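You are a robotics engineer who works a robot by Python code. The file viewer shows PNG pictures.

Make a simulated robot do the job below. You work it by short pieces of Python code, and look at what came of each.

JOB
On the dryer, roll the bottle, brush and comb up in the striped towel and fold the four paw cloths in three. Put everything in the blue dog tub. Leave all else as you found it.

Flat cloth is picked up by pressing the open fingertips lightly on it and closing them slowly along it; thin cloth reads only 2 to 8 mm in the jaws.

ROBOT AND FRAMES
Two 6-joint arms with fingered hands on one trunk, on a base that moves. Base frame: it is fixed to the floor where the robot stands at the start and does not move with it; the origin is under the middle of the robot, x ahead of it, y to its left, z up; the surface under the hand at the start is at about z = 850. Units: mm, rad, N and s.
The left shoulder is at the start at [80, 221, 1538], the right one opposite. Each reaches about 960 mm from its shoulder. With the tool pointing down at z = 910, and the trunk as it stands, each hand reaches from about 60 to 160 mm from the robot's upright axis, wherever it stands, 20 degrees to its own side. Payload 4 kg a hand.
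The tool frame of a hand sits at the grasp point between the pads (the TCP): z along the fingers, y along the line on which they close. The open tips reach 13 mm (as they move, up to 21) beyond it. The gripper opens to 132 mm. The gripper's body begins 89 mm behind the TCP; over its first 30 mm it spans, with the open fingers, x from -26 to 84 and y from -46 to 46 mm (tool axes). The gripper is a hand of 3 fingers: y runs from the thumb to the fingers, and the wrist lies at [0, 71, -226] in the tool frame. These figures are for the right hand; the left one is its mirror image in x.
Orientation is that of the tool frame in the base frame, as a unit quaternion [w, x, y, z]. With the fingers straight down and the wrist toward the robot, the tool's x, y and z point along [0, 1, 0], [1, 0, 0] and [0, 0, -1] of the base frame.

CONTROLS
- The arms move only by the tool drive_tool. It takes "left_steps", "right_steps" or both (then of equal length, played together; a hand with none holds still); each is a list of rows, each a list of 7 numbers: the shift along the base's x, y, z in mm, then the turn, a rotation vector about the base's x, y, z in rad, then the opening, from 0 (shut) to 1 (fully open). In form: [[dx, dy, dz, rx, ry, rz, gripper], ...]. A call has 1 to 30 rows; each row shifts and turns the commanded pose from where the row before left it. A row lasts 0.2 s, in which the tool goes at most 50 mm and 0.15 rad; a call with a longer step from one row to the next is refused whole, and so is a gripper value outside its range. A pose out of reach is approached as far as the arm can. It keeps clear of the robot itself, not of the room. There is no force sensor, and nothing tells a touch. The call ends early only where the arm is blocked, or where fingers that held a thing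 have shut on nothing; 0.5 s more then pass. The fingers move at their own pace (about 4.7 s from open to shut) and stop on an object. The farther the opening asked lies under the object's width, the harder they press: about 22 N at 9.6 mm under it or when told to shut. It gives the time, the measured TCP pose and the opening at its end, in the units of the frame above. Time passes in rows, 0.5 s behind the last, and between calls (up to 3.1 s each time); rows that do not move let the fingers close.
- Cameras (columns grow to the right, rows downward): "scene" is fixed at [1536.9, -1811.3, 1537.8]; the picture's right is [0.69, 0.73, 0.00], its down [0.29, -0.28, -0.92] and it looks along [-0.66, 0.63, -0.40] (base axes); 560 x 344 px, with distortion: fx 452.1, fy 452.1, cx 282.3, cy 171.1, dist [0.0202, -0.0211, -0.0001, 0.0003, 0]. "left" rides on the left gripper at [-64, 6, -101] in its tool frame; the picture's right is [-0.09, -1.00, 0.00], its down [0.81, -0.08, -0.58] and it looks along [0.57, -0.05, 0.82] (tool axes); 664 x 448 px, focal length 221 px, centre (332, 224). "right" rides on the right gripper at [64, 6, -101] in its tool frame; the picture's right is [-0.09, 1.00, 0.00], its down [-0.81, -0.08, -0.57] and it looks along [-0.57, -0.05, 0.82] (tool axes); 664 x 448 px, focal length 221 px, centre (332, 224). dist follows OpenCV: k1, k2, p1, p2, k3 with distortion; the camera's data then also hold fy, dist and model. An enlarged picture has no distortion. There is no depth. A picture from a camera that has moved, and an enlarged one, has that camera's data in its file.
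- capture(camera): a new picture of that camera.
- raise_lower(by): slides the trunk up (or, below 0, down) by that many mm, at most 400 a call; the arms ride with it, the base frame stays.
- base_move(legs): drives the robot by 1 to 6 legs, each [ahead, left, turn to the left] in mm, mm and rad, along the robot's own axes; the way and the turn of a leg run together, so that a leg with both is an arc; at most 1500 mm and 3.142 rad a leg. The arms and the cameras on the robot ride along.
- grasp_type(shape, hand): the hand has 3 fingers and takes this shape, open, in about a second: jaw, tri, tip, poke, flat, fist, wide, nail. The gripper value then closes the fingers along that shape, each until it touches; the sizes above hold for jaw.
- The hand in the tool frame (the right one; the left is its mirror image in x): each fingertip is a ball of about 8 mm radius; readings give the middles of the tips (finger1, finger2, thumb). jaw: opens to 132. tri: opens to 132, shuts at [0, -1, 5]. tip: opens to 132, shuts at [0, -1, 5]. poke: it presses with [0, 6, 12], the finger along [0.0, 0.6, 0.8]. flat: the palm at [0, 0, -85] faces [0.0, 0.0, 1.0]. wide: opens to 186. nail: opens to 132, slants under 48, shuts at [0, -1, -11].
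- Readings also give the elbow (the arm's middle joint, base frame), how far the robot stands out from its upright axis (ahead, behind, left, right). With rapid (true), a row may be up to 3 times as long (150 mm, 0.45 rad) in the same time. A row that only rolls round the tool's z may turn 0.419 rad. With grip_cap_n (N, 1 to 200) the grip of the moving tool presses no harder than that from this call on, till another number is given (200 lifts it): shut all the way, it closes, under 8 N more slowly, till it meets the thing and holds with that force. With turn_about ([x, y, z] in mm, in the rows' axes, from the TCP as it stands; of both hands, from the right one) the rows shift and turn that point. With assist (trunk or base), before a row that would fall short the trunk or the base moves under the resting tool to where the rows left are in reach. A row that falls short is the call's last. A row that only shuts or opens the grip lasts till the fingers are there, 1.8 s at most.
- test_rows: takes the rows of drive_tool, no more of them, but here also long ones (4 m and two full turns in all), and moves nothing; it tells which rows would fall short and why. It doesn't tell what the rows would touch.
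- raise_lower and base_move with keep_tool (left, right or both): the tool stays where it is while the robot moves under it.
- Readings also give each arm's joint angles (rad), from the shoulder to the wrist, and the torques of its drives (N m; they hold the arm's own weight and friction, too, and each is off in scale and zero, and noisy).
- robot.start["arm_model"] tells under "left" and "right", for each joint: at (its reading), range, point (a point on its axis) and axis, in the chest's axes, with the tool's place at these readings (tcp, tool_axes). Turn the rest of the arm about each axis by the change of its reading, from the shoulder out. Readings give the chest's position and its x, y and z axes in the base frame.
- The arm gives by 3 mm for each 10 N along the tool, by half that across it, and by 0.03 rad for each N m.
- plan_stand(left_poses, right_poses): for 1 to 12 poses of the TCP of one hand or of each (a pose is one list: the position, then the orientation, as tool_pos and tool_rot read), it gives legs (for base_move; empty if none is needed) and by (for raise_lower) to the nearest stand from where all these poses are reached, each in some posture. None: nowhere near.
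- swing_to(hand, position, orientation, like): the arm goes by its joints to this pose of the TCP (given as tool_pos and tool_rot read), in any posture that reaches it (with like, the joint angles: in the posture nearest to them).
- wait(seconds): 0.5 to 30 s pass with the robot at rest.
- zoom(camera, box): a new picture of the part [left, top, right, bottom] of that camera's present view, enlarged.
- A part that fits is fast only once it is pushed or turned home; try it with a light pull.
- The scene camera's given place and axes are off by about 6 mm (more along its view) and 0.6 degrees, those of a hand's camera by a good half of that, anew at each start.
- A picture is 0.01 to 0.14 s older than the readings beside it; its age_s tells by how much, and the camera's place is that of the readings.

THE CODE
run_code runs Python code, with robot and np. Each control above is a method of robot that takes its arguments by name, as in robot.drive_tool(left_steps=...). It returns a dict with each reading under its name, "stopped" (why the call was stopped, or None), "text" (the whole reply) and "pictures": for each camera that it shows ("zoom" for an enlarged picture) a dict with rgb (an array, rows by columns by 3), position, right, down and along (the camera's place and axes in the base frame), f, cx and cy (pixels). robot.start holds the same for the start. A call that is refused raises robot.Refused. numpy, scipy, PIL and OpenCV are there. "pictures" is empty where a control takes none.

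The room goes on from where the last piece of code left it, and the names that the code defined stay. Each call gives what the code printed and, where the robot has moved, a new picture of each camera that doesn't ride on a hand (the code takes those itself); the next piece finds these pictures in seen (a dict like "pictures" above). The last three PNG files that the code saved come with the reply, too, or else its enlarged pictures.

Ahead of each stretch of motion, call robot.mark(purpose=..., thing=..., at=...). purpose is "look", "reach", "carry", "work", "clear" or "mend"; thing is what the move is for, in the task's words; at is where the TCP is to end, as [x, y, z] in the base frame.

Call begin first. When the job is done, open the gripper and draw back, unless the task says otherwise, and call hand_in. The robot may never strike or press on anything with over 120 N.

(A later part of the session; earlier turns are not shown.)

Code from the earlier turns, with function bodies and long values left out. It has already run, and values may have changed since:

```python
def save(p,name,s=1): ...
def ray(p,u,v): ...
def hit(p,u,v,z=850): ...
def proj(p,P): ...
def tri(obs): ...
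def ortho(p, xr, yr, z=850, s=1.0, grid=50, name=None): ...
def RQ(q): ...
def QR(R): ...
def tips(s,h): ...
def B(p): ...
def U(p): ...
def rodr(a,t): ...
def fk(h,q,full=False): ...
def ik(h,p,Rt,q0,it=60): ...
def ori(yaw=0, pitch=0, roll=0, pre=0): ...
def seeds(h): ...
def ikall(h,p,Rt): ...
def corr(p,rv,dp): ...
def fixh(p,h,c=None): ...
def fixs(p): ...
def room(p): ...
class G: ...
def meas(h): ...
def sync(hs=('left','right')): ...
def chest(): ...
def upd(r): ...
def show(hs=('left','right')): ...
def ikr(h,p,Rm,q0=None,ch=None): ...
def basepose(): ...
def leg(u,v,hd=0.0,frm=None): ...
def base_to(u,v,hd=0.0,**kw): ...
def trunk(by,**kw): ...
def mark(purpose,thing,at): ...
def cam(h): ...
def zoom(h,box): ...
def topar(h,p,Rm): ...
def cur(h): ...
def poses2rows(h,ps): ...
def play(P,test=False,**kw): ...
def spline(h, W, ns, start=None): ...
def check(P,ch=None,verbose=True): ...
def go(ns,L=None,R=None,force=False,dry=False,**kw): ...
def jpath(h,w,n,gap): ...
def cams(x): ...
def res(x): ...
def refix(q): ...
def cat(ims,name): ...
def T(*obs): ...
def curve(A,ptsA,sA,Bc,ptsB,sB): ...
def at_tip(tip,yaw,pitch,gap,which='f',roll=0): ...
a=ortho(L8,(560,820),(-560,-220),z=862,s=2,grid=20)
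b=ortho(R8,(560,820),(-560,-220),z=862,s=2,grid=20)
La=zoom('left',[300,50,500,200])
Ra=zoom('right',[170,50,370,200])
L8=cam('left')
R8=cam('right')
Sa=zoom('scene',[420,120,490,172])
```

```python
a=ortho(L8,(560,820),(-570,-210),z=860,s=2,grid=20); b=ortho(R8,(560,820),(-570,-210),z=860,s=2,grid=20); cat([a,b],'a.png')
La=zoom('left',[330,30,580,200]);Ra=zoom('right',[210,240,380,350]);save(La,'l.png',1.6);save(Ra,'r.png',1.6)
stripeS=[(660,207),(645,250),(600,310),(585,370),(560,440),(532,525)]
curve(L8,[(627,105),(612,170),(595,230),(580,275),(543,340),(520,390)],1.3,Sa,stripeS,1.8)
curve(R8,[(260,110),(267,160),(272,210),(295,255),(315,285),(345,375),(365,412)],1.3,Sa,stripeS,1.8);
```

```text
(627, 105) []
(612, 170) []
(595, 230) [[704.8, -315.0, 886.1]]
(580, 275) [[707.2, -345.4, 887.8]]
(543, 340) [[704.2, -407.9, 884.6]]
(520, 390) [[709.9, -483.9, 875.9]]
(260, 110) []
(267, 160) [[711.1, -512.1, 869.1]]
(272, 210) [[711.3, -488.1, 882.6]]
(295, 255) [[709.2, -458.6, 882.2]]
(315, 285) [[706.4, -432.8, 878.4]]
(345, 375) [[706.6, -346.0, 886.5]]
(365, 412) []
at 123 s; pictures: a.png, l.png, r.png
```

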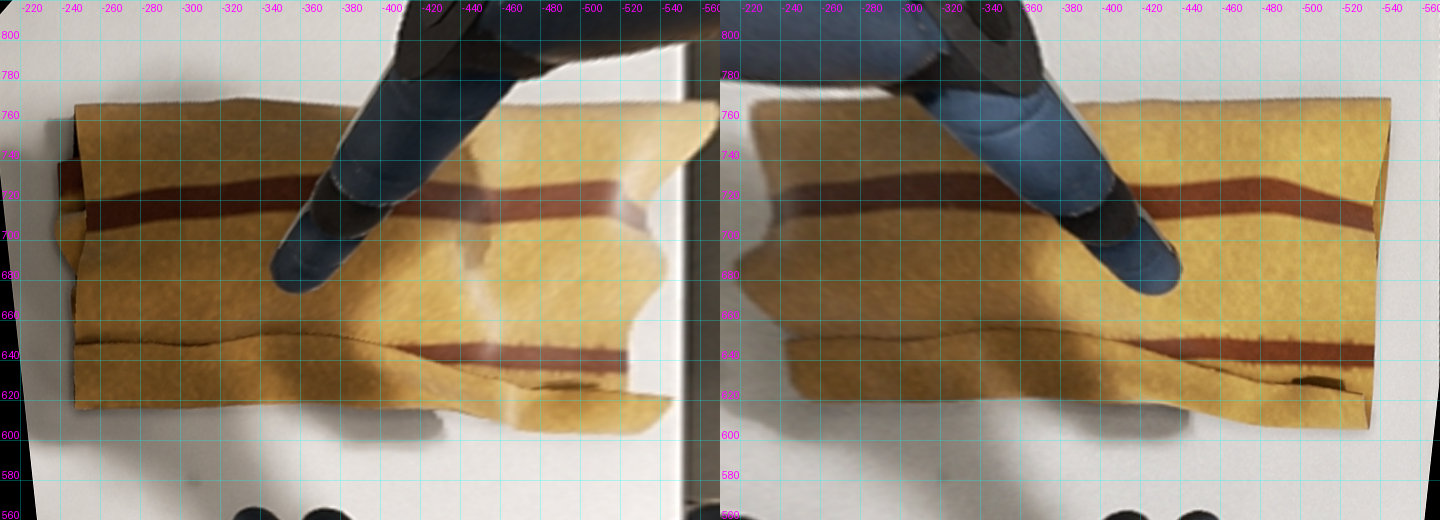

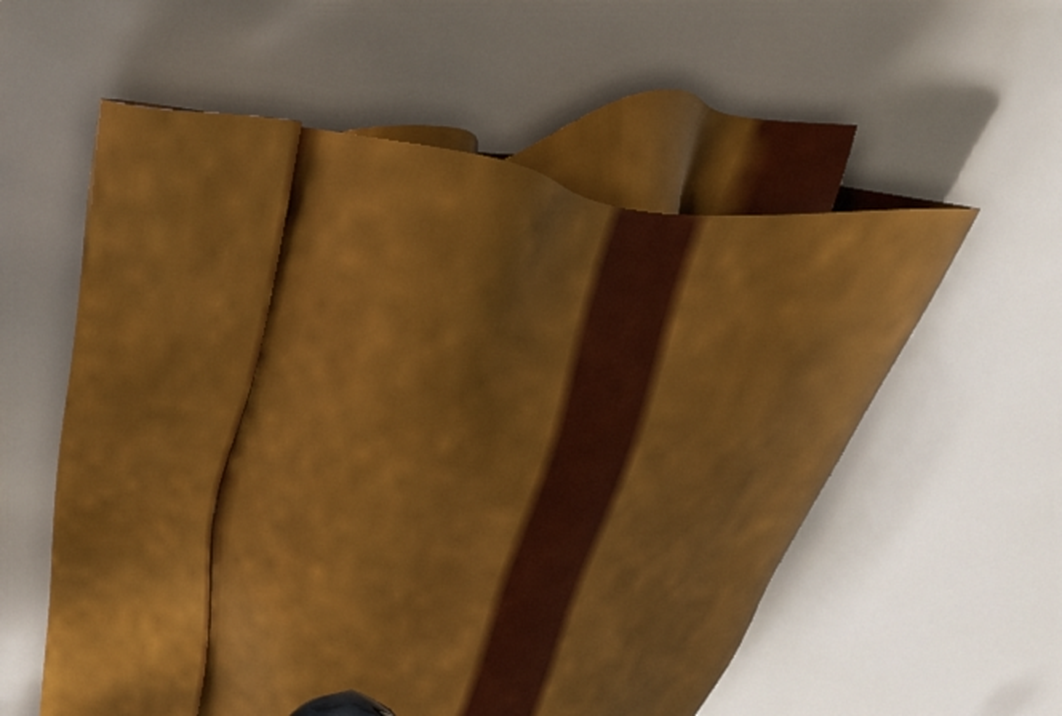

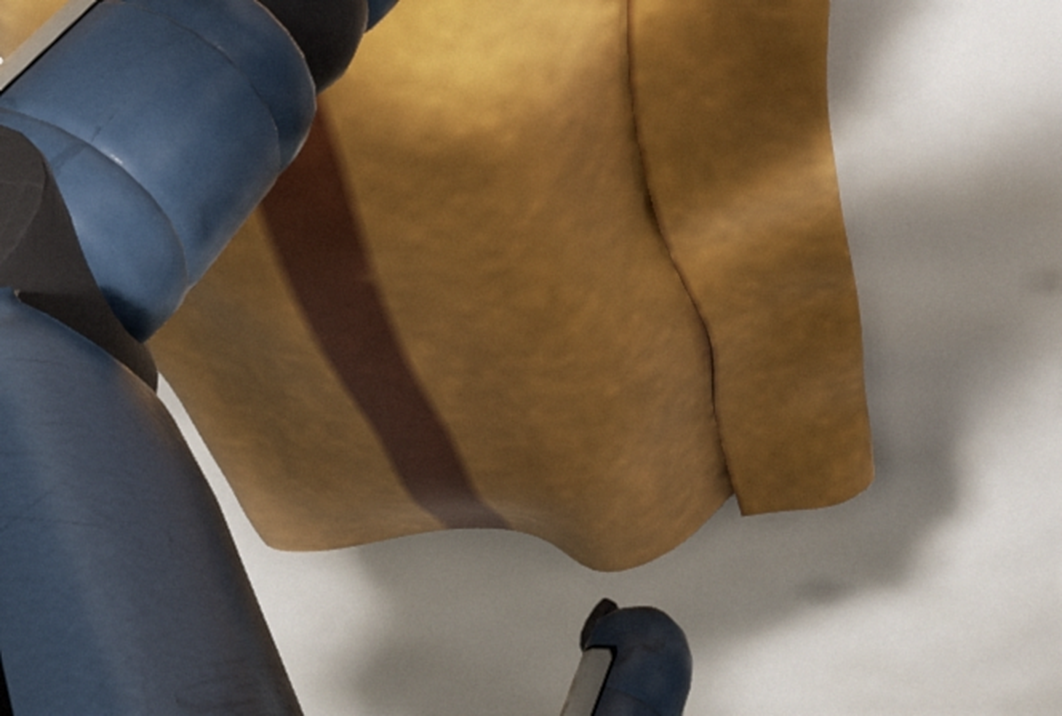

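```python
mark('work','striped towel',(640,-335,888))
LW=[at_tip((656,-335,903),-180,22,100),at_tip((652,-335,885),-180,22,100),at_tip((640,-335,870),-180,22,100),at_tip((622,-335,863),-180,22,100),at_tip((582,-335,861.8),-180,22,100),at_tip((580,-335,885),-180,16,104)]
RW=[at_tip((654,-470,900),180,22,100),at_tip((650,-470,875),180,22,100),at_tip((640,-470,864),180,22,100),at_tip((620,-470,862.5),180,22,100),at_tip((576,-470,861.8),180,22,100),at_tip((574,-470,885),180,16,104)]
go([7,2,2,2,4,2],L=LW,R=RW,dry=True)
go([7,2,2,2,4,2],L=LW,R=RW)
mark('reach','striped towel roll',(698,-335,868))
go([6],L=[[690,-335,925,-180,0,0,108]],R=[[712,-470,925,180,0,0,96]]); show()
L8=cam('left');R8=cam('right');save(L8,'l.png',1.3);save(R8,'r.png',1.3)
Sa=zoom('scene',[420,120,490,172]);save(Sa,'a.png',1.8)
```

```text
left rows 19 step 21.1 rot 0.067 dq 0.09 qend [-0.54, -0.07, 0.0, 2.13, -0.48, -1.2, -2.63]  []
right rows 19 step 20.0 rot 0.067 dq 0.09 qend [-0.45, -0.13, 0.0, 2.19, -0.4, -1.17, -2.71]  []
t 129.4 chest [ 147.  -383.7 1352.6] head -0.1
left pos [ 689.3 -334.9  924.8] err [-0.7  0.1 -0.2] ang 0.3 gap 108.5 q [-0.4  0.2  0.   1.9 -0.3 -1.5 -2.8] tips [[628.6, -323.0, 918.5], [628.5, -347.0, 919.3], [752.6, -334.2, 920.6]]
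right pos [ 711.5 -470.3  924.8] err [-0.5 -0.3 -0.2] ang 0.3 gap 93.5 q [-0.3  0.2  0.   1.9 -0.2 -1.5 -2.9] tips [[653.7, -481.9, 919.1], [656.2, -458.5, 919.4], [768.4, -470.6, 920.5]]
at 129 s; pictures: scene, l.png, r.png, a.png
```

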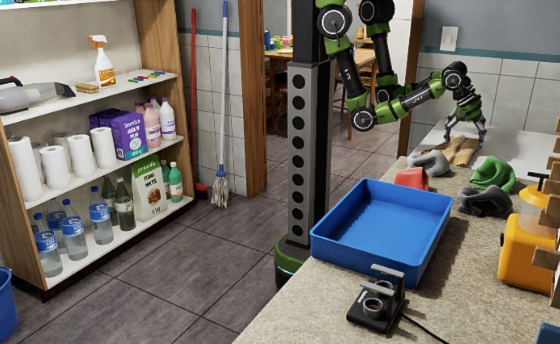

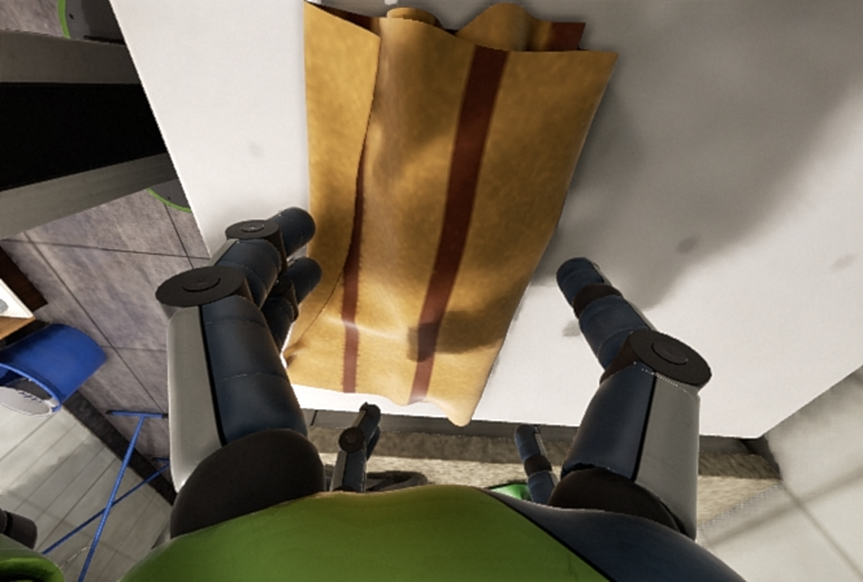

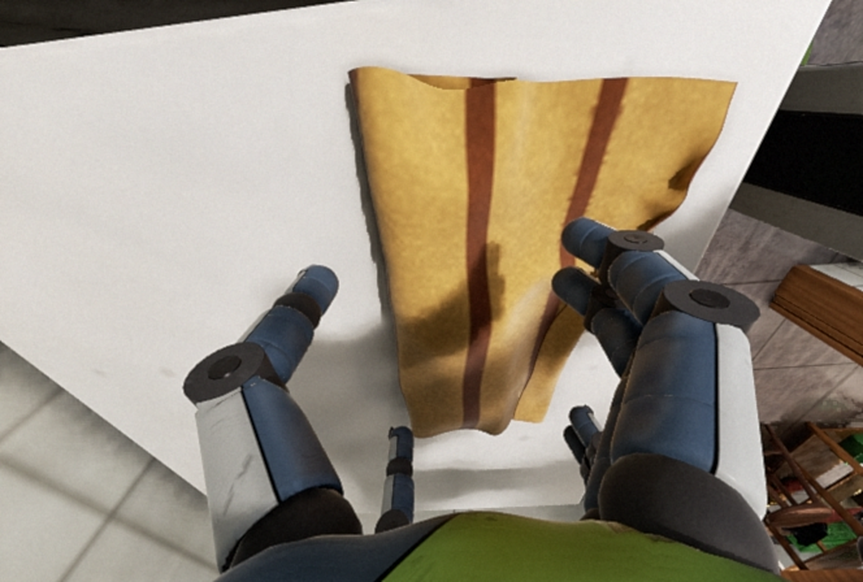

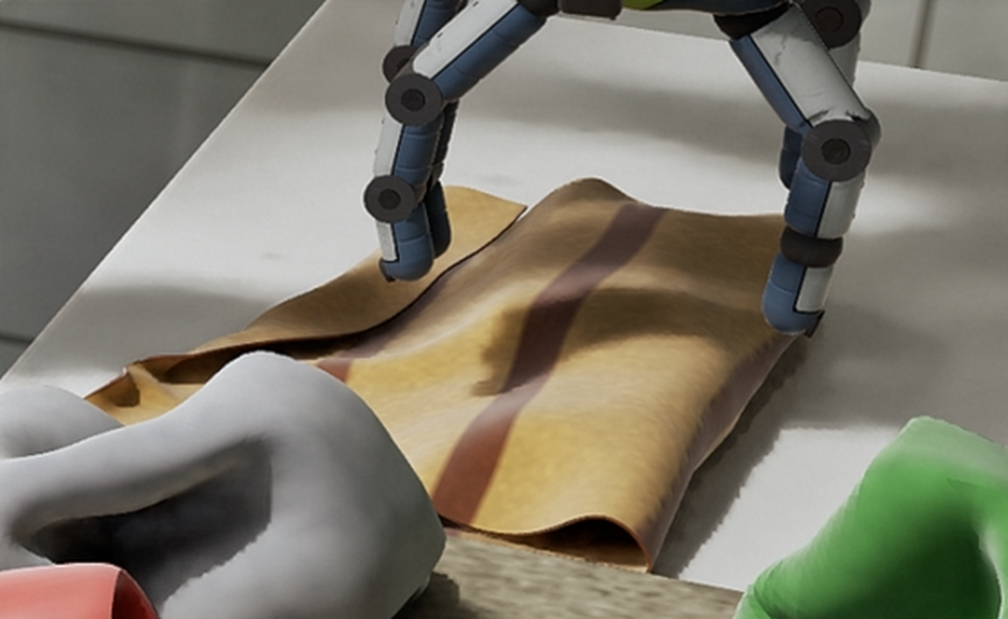

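```python
a=ortho(L8,(540,800),(-570,-210),z=856,s=2,grid=20); b=ortho(R8,(540,800),(-570,-210),z=856,s=2,grid=20); cat([a,b],'a.png')
hemS=[(527,207),(490,243),(445,275),(410,308),(365,330),(290,345),(200,352),(135,362)]
curve(L8,[(380,37),(374,90),(366,140),(357,200),(345,265),(325,305),(300,338)],1.3,Sa,hemS,1.8)
stripeS=[(645,207),(610,250),(560,300),(535,350),(500,410),(462,490),(450,520)]
curve(L8,[(490,50),(475,110),(464,190),(445,270),(428,330),(421,395)],1.3,Sa,stripeS,1.8);
```

```text
(380, 37) [[653.3, -254.9, 862.8]]
(374, 90) [[649.9, -274.4, 860.3]]
(366, 140) [[644.8, -297.0, 858.0]]
(357, 200) [[637.5, -331.1, 854.8]]
(345, 265) [[626.6, -378.3, 854.8]]
(325, 305) [[609.8, -413.3, 858.3]]
(300, 338) [[587.3, -446.2, 862.8]]
(490, 50) []
(475, 110) []
(464, 190) [[697.9, -310.4, 885.5]]
(445, 270) [[694.3, -357.5, 884.6]]
(428, 330) [[689.0, -412.5, 878.0]]
(421, 395) [[690.0, -492.7, 875.8]]
at 129 s; pictures: a.png
```

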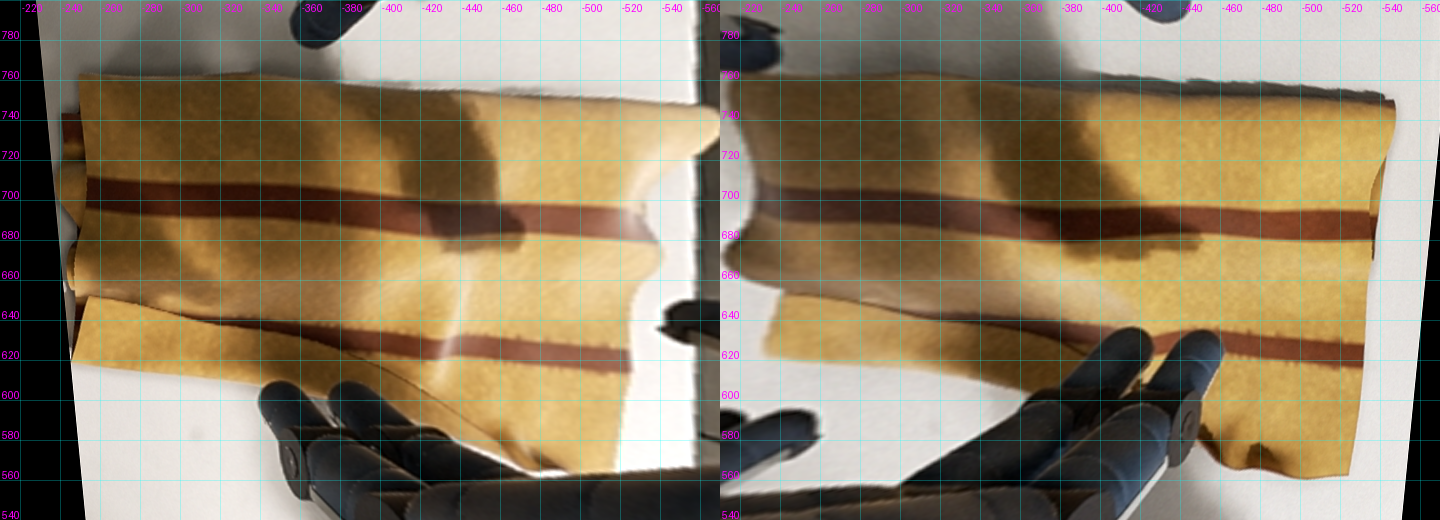

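```python
go([3,4],L=[[703,-335,905,None,None,None,122],[703,-335,868.5,None,None,None,124]],R=[[718,-470,905,None,None,None,88],[718,-470,868.5,None,None,None,88]])
mark('work','striped towel roll',(680,-335,872))
go([10,3],L=[[694,-335,868.5,None,None,None,62],[None,None,None,None,None,None,45]],R=[[718,-470,868.5,None,None,None,40],[None,None,None,None,None,None,28]],grip_cap_n=12); show()
L8=cam('left');R8=cam('right');save(L8,'l.png',1.3);save(R8,'r.png',1.3)
Sa=zoom('scene',[420,120,490,172]);save(Sa,'a.png',1.8)
```

```text
t 135.6 chest [ 147.  -383.7 1352.6] head -0.1
left pos [ 693.9 -334.8  867.5] err [-0.1  0.2 -1. ] ang 0.1 gap 45.3 q [-0.4  0.2  0.   1.8 -0.3 -1.3 -2.8] tips [[663.7, -322.8, 863.2], [662.9, -347.7, 863.2], [725.3, -335.2, 863.8]]
right pos [ 717.6 -470.4  868.9] err [-0.4 -0.4  0.4] ang 0.3 gap 42.5 q [-0.3  0.2  0.   1.8 -0.2 -1.3 -2.8] tips [[687.3, -482.5, 864.0], [688.7, -458.6, 863.8], [745.1, -470.9, 864.7]]
at 137 s; pictures: scene, l.png, r.png, a.png
```

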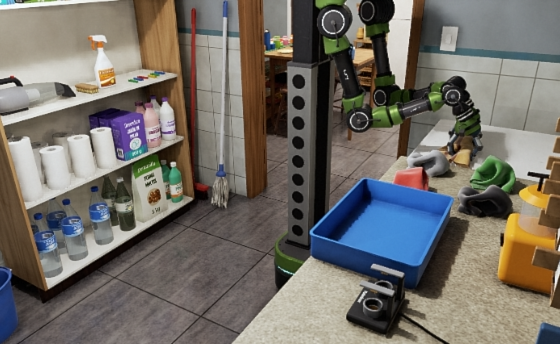

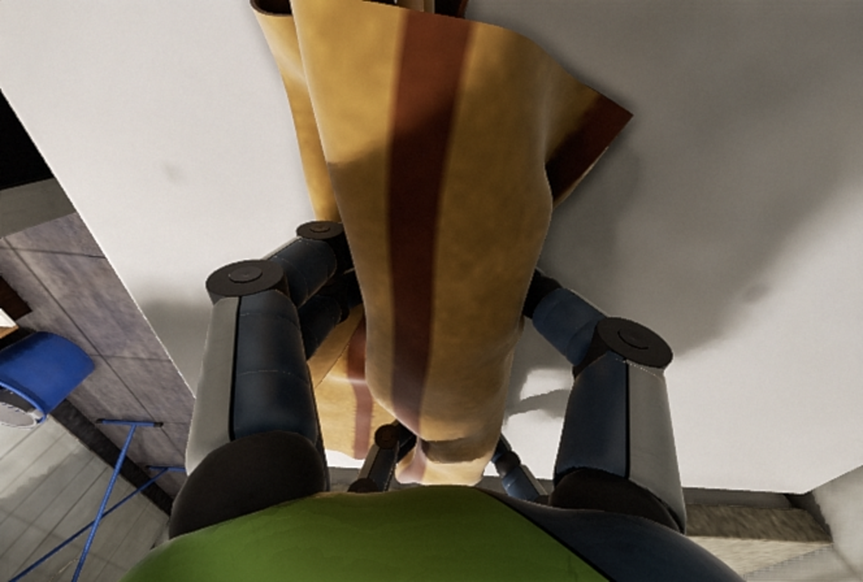

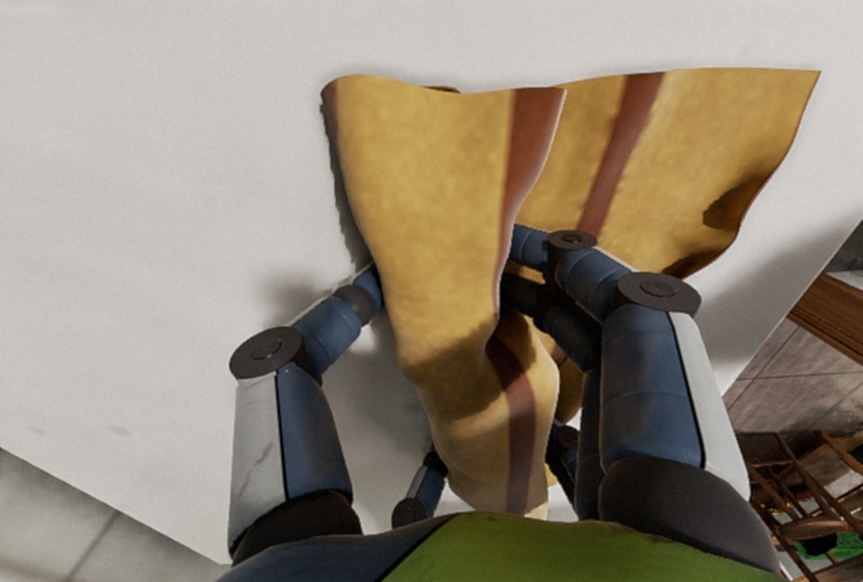

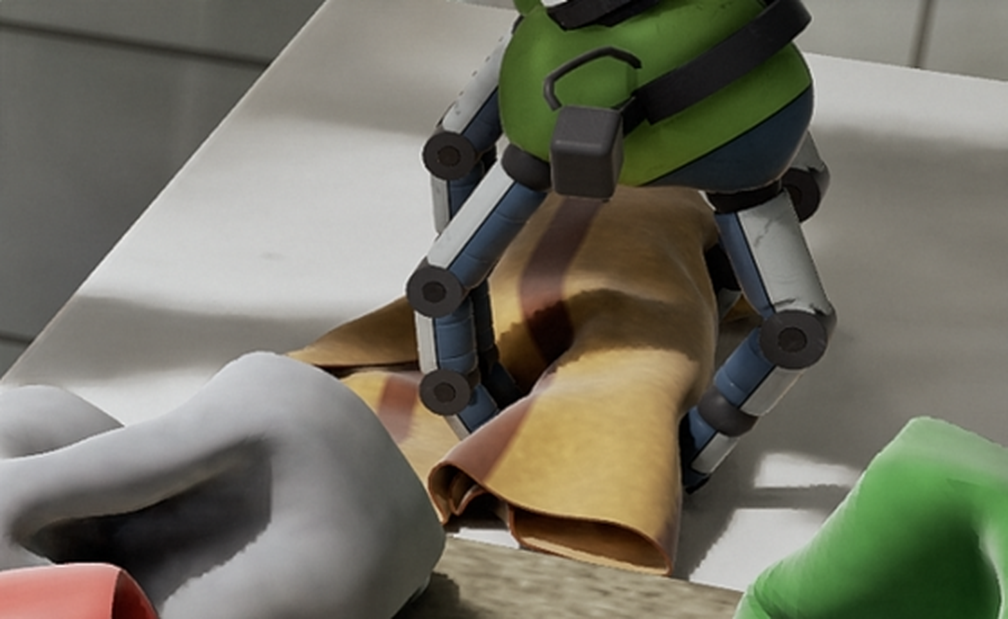

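```python
go([2,1],L=[[None,None,None,None,None,None,32],[]],R=[[None,None,None,None,None,None,28],[]]); show()
go([3,6],L=[[700,-335,885],[774,-335,975]],R=[[724,-470,885],[798,-470,975]]); show()
L8=cam('left');R8=cam('right');save(L8,'l.png',1.3);save(R8,'r.png',1.3)
Sa=zoom('scene',[440,105,520,170]);save(Sa,'a.png',1.8)
```

```text
t 138.8 chest [ 147.1 -383.8 1352.6] head -0.1
left pos [ 694.1 -334.8  867.7] err [ 0.1  0.2 -0.8] ang 0.1 gap 44.2 q [-0.4  0.2  0.   1.8 -0.3 -1.3 -2.8] tips [[665.8, -322.5, 862.6], [664.3, -346.5, 863.4], [724.5, -333.9, 864.1]]
right pos [ 717.7 -470.5  868.5] err [-0.3 -0.5 -0. ] ang 0.3 gap 42.0 q [-0.3  0.2  0.   1.8 -0.2 -1.3 -2.8] tips [[687.4, -482.5, 863.6], [688.8, -458.6, 863.4], [746.6, -470.3, 865.7]]
t 141.2 chest [ 148.6 -383.8 1352.6] head -0.1
left pos [ 774.1 -334.9  974.2] err [ 0.1  0.1 -0.8] ang 0.2 gap 44.2 q [-0.3  0.5  0.   1.7 -0.2 -1.5 -2.9] tips [[745.8, -322.6, 969.1], [744.3, -346.5, 969.9], [804.5, -333.9, 970.5]]
right pos [ 798.  -470.5  974.1] err [-0.  -0.5 -0.9] ang 0.2 gap 42.0 q [-0.3  0.5  0.   1.7 -0.2 -1.5 -2.9] tips [[767.6, -482.6, 969.2], [769.1, -458.7, 969.1], [826.9, -470.4, 971.2]]
at 142 s; pictures: scene, l.png, r.png, a.png
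```

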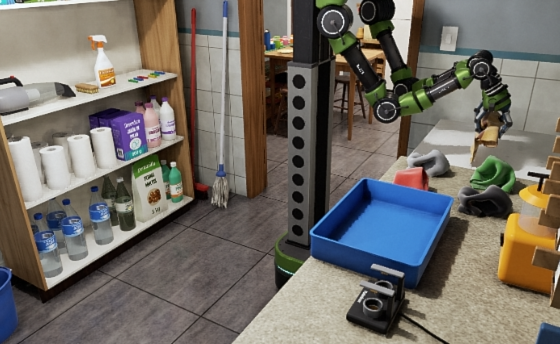

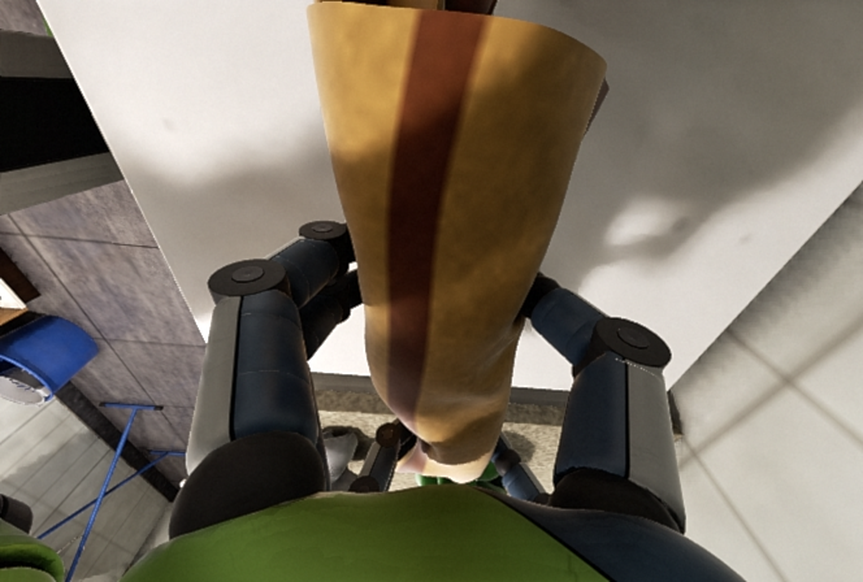

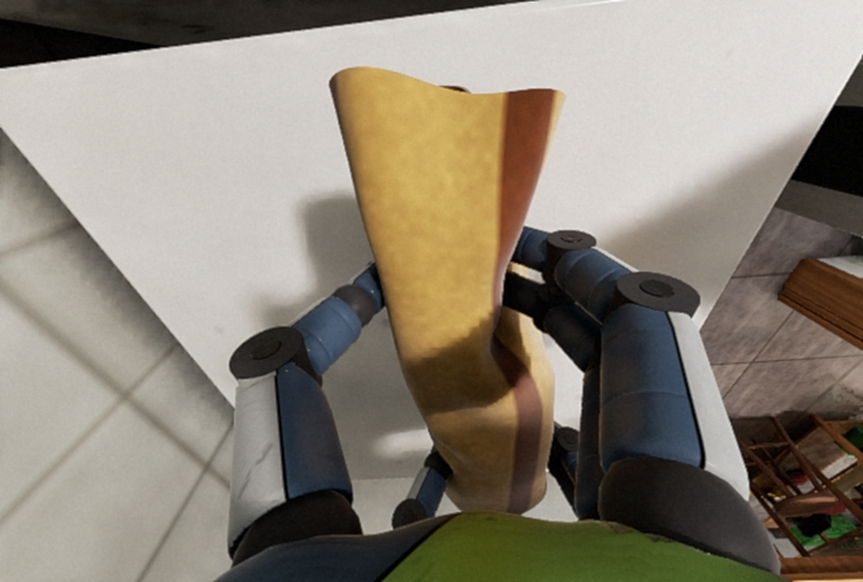

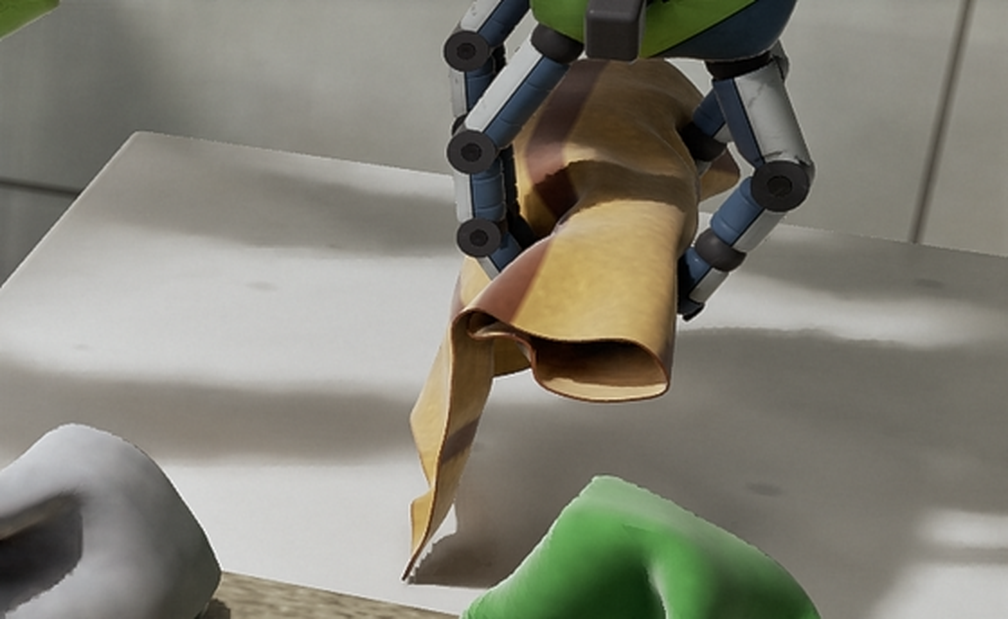

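```python
mark('work','striped towel roll',(625,-335,872))
go([3,6,5,3],L=[[776,-335,988,None,0],[712,-335,925,None,-8],[648,-335,886,None,-8],[625,-335,873,None,-4]],R=[[800,-470,988,None,0],[736,-470,925,None,-8],[672,-470,883,None,-8],[649,-470,871,None,-4]]); show()
L8=cam('left');R8=cam('right');save(L8,'l.png',1.3);save(R8,'r.png',1.3)
Sa=zoom('scene',[420,120,490,172]);save(Sa,'a.png',1.8)
```

```text
t 146.0 chest [ 146.6 -383.6 1352.7] head -0.1
left pos [ 625.1 -334.3  873.5] err [0.1 0.7 0.5] ang 0.3 gap 44.0 q [-0.5  0.1  0.   2.  -0.3 -1.5 -2.7] tips [[596.5, -322.0, 870.3], [595.0, -345.8, 871.4], [655.2, -333.5, 867.7]]
right pos [ 649.3 -470.2  871.5] err [ 0.3 -0.2  0.5] ang 0.4 gap 42.0 q [-0.3  0.1  0.   2.  -0.2 -1.4 -2.8] tips [[618.7, -482.3, 868.8], [620.1, -458.4, 868.7], [677.9, -470.0, 866.4]]
at 147 s; pictures: scene, l.png, r.png, a.png
```

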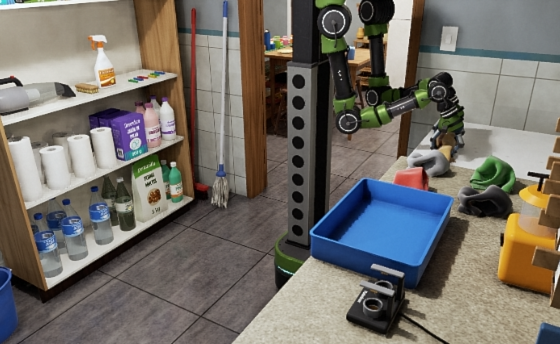

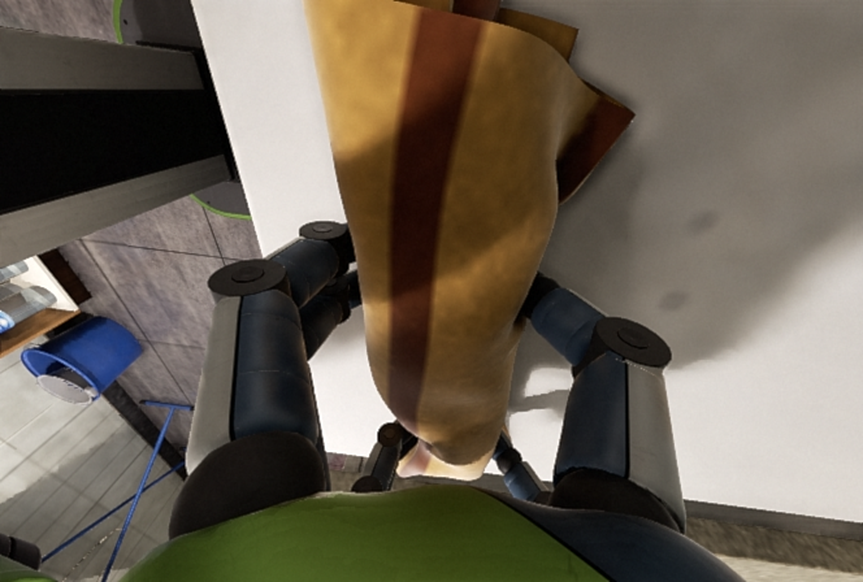

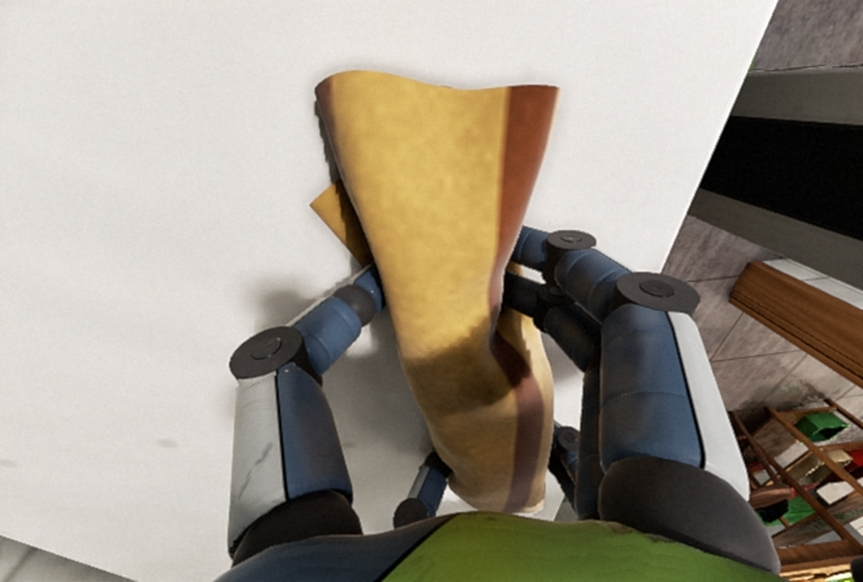

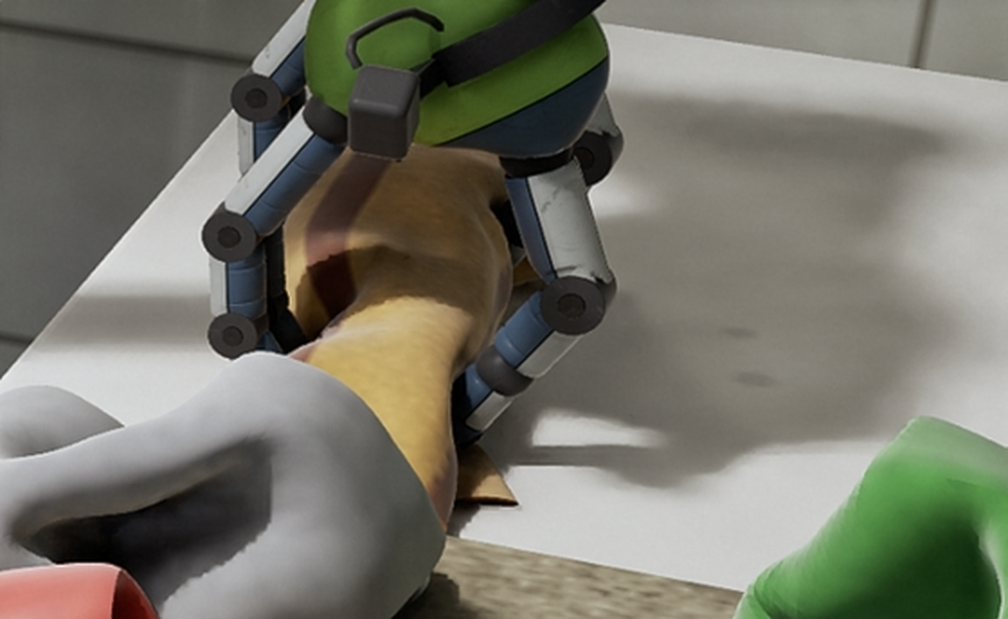

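```python
go([2,5,5],L=[[625,-335,871,None,0,None,40],[625,-335,872,None,0,None,72],[625,-335,874,None,0,None,100]],R=[[649,-470,870,None,0,None,38],[649,-470,871,None,0,None,68],[649,-470,873,None,0,None,92]]); show()
L8=cam('left');R8=cam('right');save(L8,'l.png',1.3);save(R8,'r.png',1.3)
St=zoom('scene',[300,165,465,300]); save(St,'a.png',2.2)
```

```text
t 154.5 chest [ 146.7 -383.7 1352.6] head -0.1
left pos [ 625.  -334.3  873.8] err [ 0.   0.7 -0.2] ang 0.3 gap 101.2 q [-0.5  0.   0.   2.  -0.3 -1.4 -2.7] tips [[567.9, -322.6, 868.5], [568.6, -345.8, 868.7], [684.4, -334.7, 869.8]]
right pos [ 648.8 -470.5  872.3] err [-0.2 -0.5 -0.7] ang 0.2 gap 92.2 q [-0.4  0.   0.   2.  -0.2 -1.4 -2.8] tips [[595.9, -482.0, 868.0], [595.7, -458.6, 866.6], [703.4, -471.2, 868.0]]
at 155 s; pictures: scene, l.png, r.png, a.png
```

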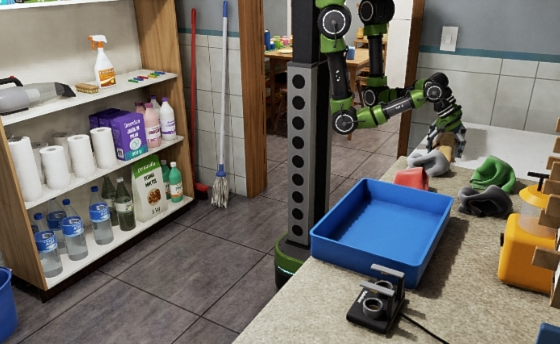

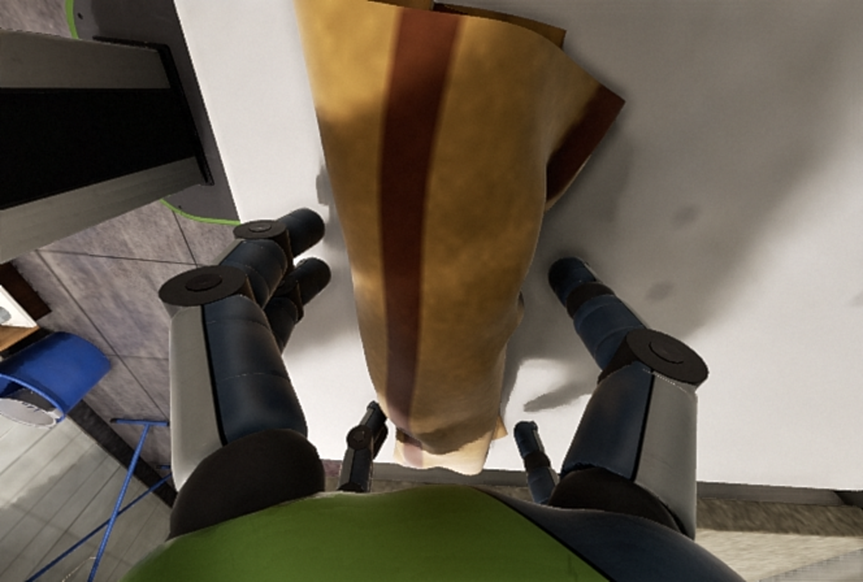

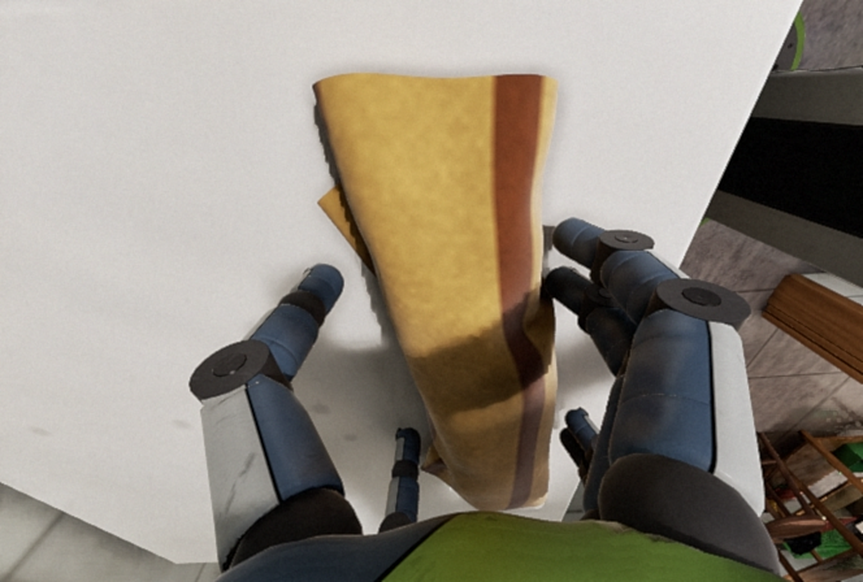

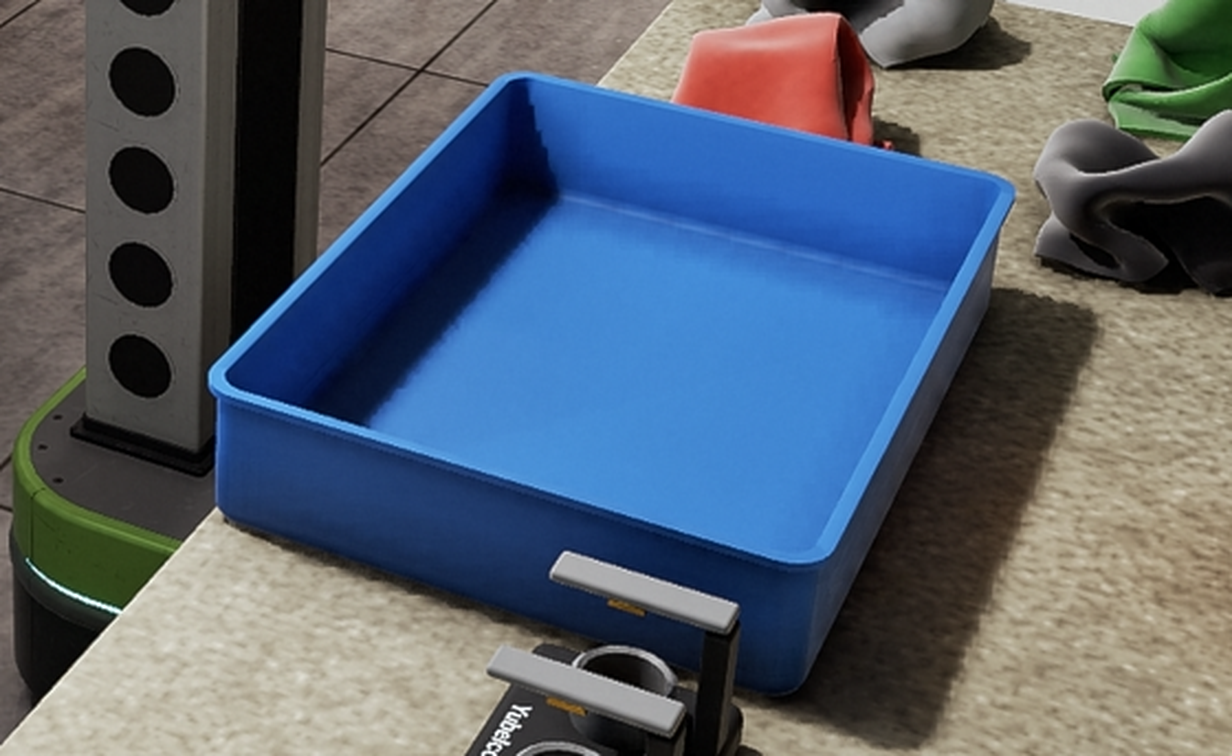

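```python
print('bottom',hit(St,228/2.2,521/2.2,880),hit(St,790/2.2,695/2.2,880),hit(St,400/2.2,578/2.2,880),hit(St,985/2.2,305/2.2,880))
for z in (945,955,965):
    print(z,[hit(St,u/2.2,v/2.2,z).round(0).tolist() for u,v in [(510,66),(1020,185),(825,568),(200,385)]])
print('floor',[hit(St,u/2.2,v/2.2,884).round(0).tolist() for u,v in [(560,200),(940,290)]])
a=ortho(St,(480,850),(-1450,-900),z=955,s=1.3,grid=50); b=ortho(St,(480,850),(-1450,-900),z=881,s=1.3,grid=50); cat([a,b],'a.png')
a=ortho(L8,(540,740),(-570,-210),z=880,s=2,grid=20); b=ortho(R8,(540,740),(-570,-210),z=870,s=2,grid=20); cat([a,b],'b.png')
```

```text
bottom [  527.5 -1352.3   880. ] [  774.2 -1347.    880. ] [  609.6 -1353.    880. ] [ 775.4 -998.9  880. ]
945 [[511.0, -981.0, 945.0], [781.0, -989.0, 945.0], [781.0, -1349.0, 945.0], [512.0, -1352.0, 945.0]]
955 [[518.0, -1001.0, 955.0], [784.0, -1009.0, 955.0], [784.0, -1363.0, 955.0], [519.0, -1366.0, 955.0]]
965 [[525.0, -1021.0, 965.0], [786.0, -1029.0, 965.0], [786.0, -1377.0, 965.0], [527.0, -1380.0, 965.0]]
floor [[553.0, -1004.0, 884.0], [753.0, -1002.0, 884.0]]
at 155 s; pictures: a.png, b.png
```

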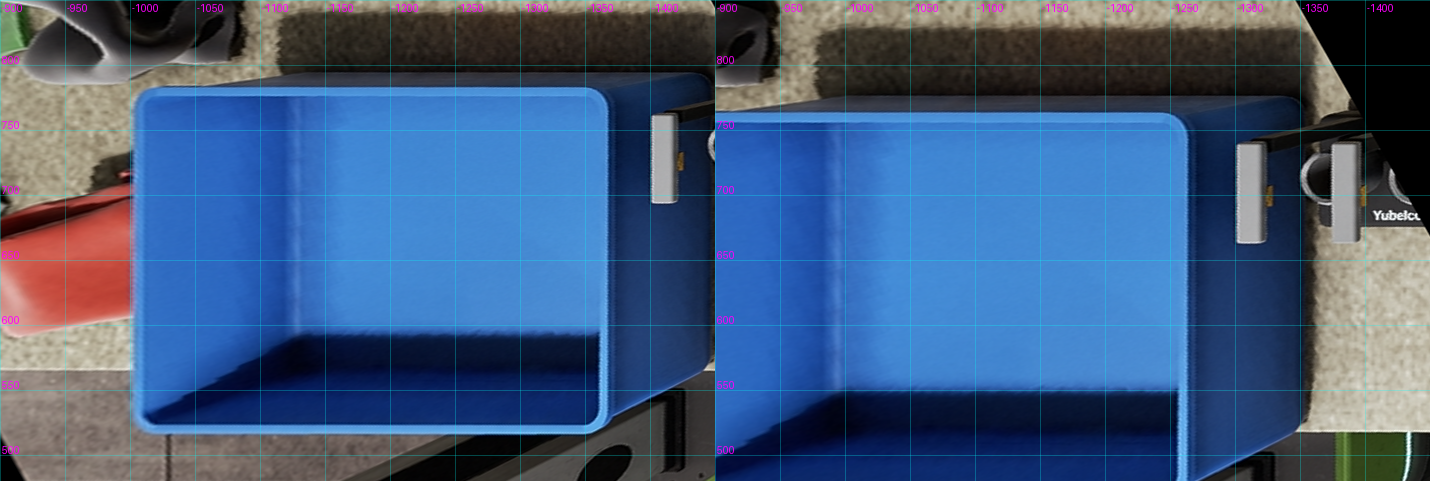

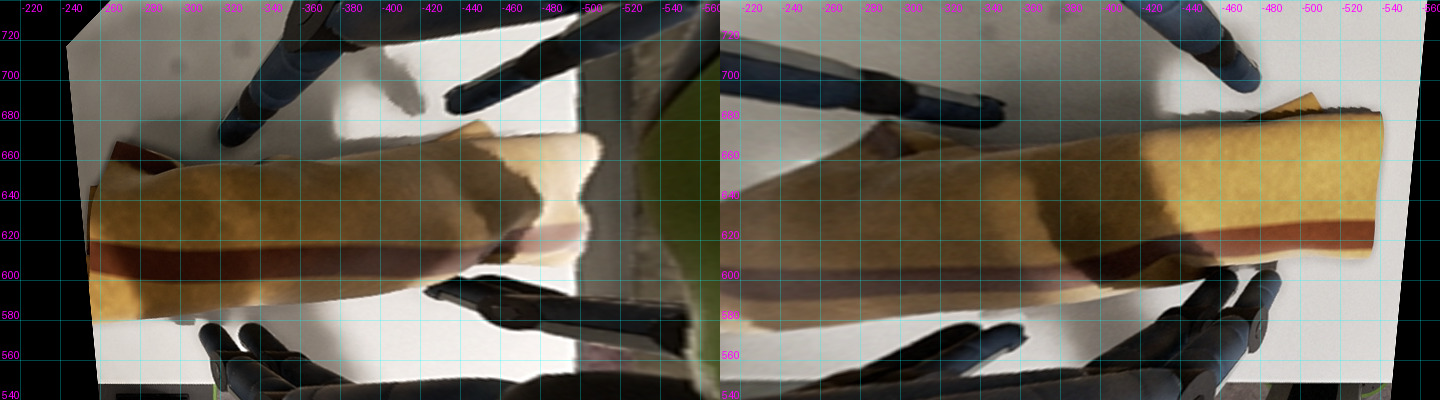

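```python
mark('carry','striped towel roll',(560,-1120,905))
go([2,9,2],L=[[624,-335,869.5,None,0,None,92],[624,-335,869.5,None,0,None,40],[None,None,None,None,None,None,32]],R=[[647,-470,869.5,None,0,None,84],[647,-470,869.5,None,0,None,36],[None,None,None,None,None,None,28]],grip_cap_n=12); show()
go([3,6],L=[[630,-335,890],[688,-334,980,-185]],R=[[653,-470,890],[699,-470.5,980,175]]); show()
L8=cam('left');R8=cam('right');save(L8,'l.png',1.3);save(R8,'r.png',1.3)
Sa=zoom('scene',[420,100,510,170]);save(Sa,'a.png',1.8)
```

```text
t 158.5 chest [ 146.4 -383.6 1352.6] head -0.1
left pos [ 623.7 -334.   869.3] err [-0.3  1.  -0.2] ang 0.3 gap 44.7 q [-0.5  0.   0.   2.  -0.3 -1.4 -2.7] tips [[593.3, -322.3, 864.9], [591.8, -346.2, 864.3], [652.8, -333.6, 866.1]]
right pos [ 646.9 -470.3  870. ] err [-0.1 -0.3  0.5] ang 0.3 gap 41.4 q [-0.4  0.   0.   2.  -0.2 -1.4 -2.8] tips [[616.7, -482.1, 865.9], [618.1, -459.7, 865.0], [675.3, -470.1, 865.6]]
t 160.9 chest [ 147.7 -383.6 1352.6] head -0.1
left pos [ 687.6 -333.   979.4] err [-0.4  1.  -0.6] ang 0.3 gap 44.7 q [-0.4  0.3  0.   2.  -0.2 -1.6 -2.9] tips [[658.9, -317.7, 973.9], [654.7, -342.4, 974.4], [716.6, -335.3, 976.2]]
right pos [ 698.8 -470.4  979.6] err [-0.2  0.1 -0.4] ang 0.4 gap 41.1 q [-0.3  0.3  0.   2.  -0.3 -1.7 -2.8] tips [[667.6, -479.3, 975.5], [671.0, -457.1, 974.7], [727.0, -472.7, 975.1]]
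at 162 s; pictures: scene, l.png, r.png, a.png
```

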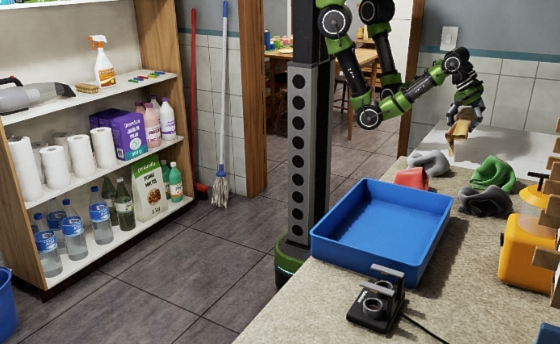

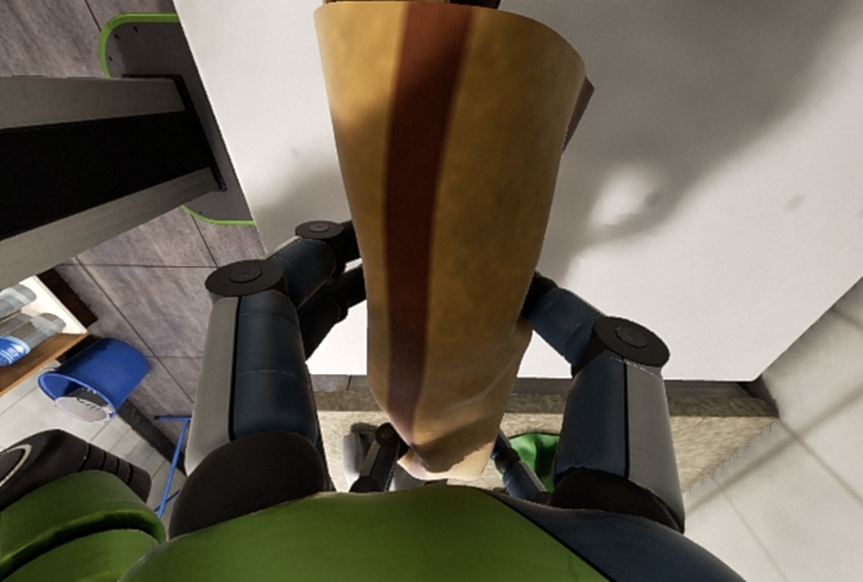

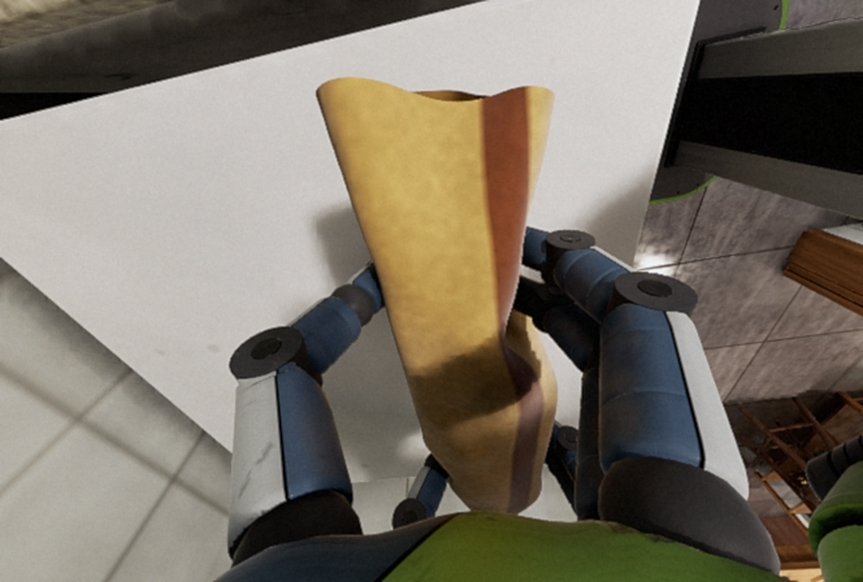

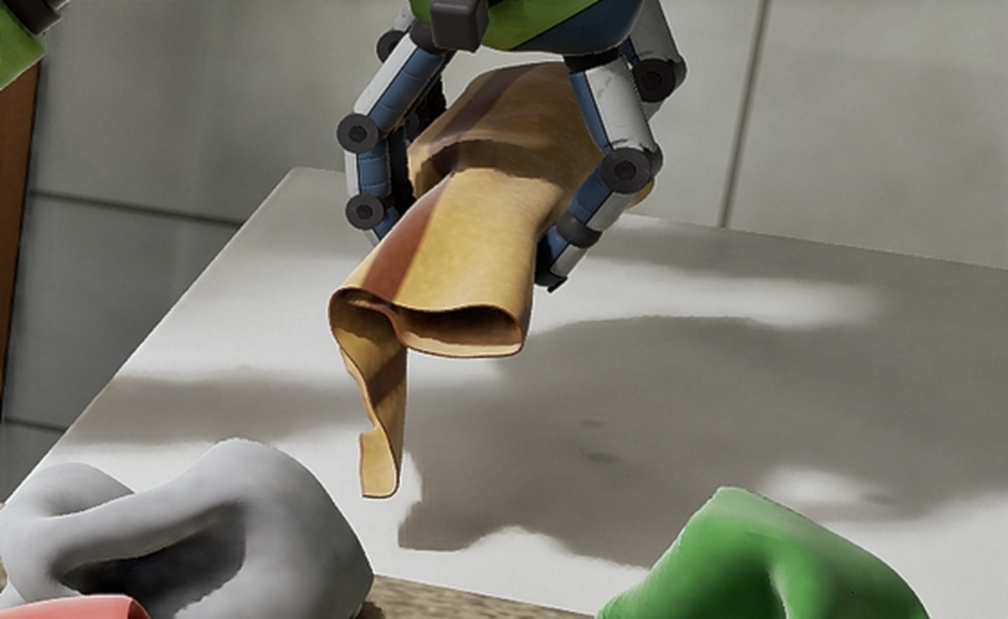

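```python
trunk(120); base_to(142,-1168); show()
L8=cam('left');R8=cam('right');save(L8,'l.png',1.3);save(R8,'r.png',1.3)
Sa=zoom('scene',[290,90,490,290]);save(Sa,'a.png',2.2)
```

```text
t 190.4 chest [  139.5 -1164.9  1472.6] head -1.0
left pos [  680.1 -1123.   1099.7] err [0. 0. 0.] ang 0.0 gap 43.8 q [-0.4  0.3  0.   2.  -0.2 -1.6 -2.9] tips [[651.7, -1107.3, 1094.2], [648.4, -1131.9, 1094.2], [708.1, -1125.3, 1096.8]]
right pos [  689.  -1260.6  1099.2] err [0. 0. 0.] ang 0.0 gap 35.9 q [-0.3  0.3  0.   2.  -0.3 -1.7 -2.8] tips [[662.3, -1269.7, 1094.0], [665.4, -1245.5, 1093.7], [713.1, -1263.1, 1096.4]]
at 191 s; pictures: scene, l.png, r.png, a.png
```

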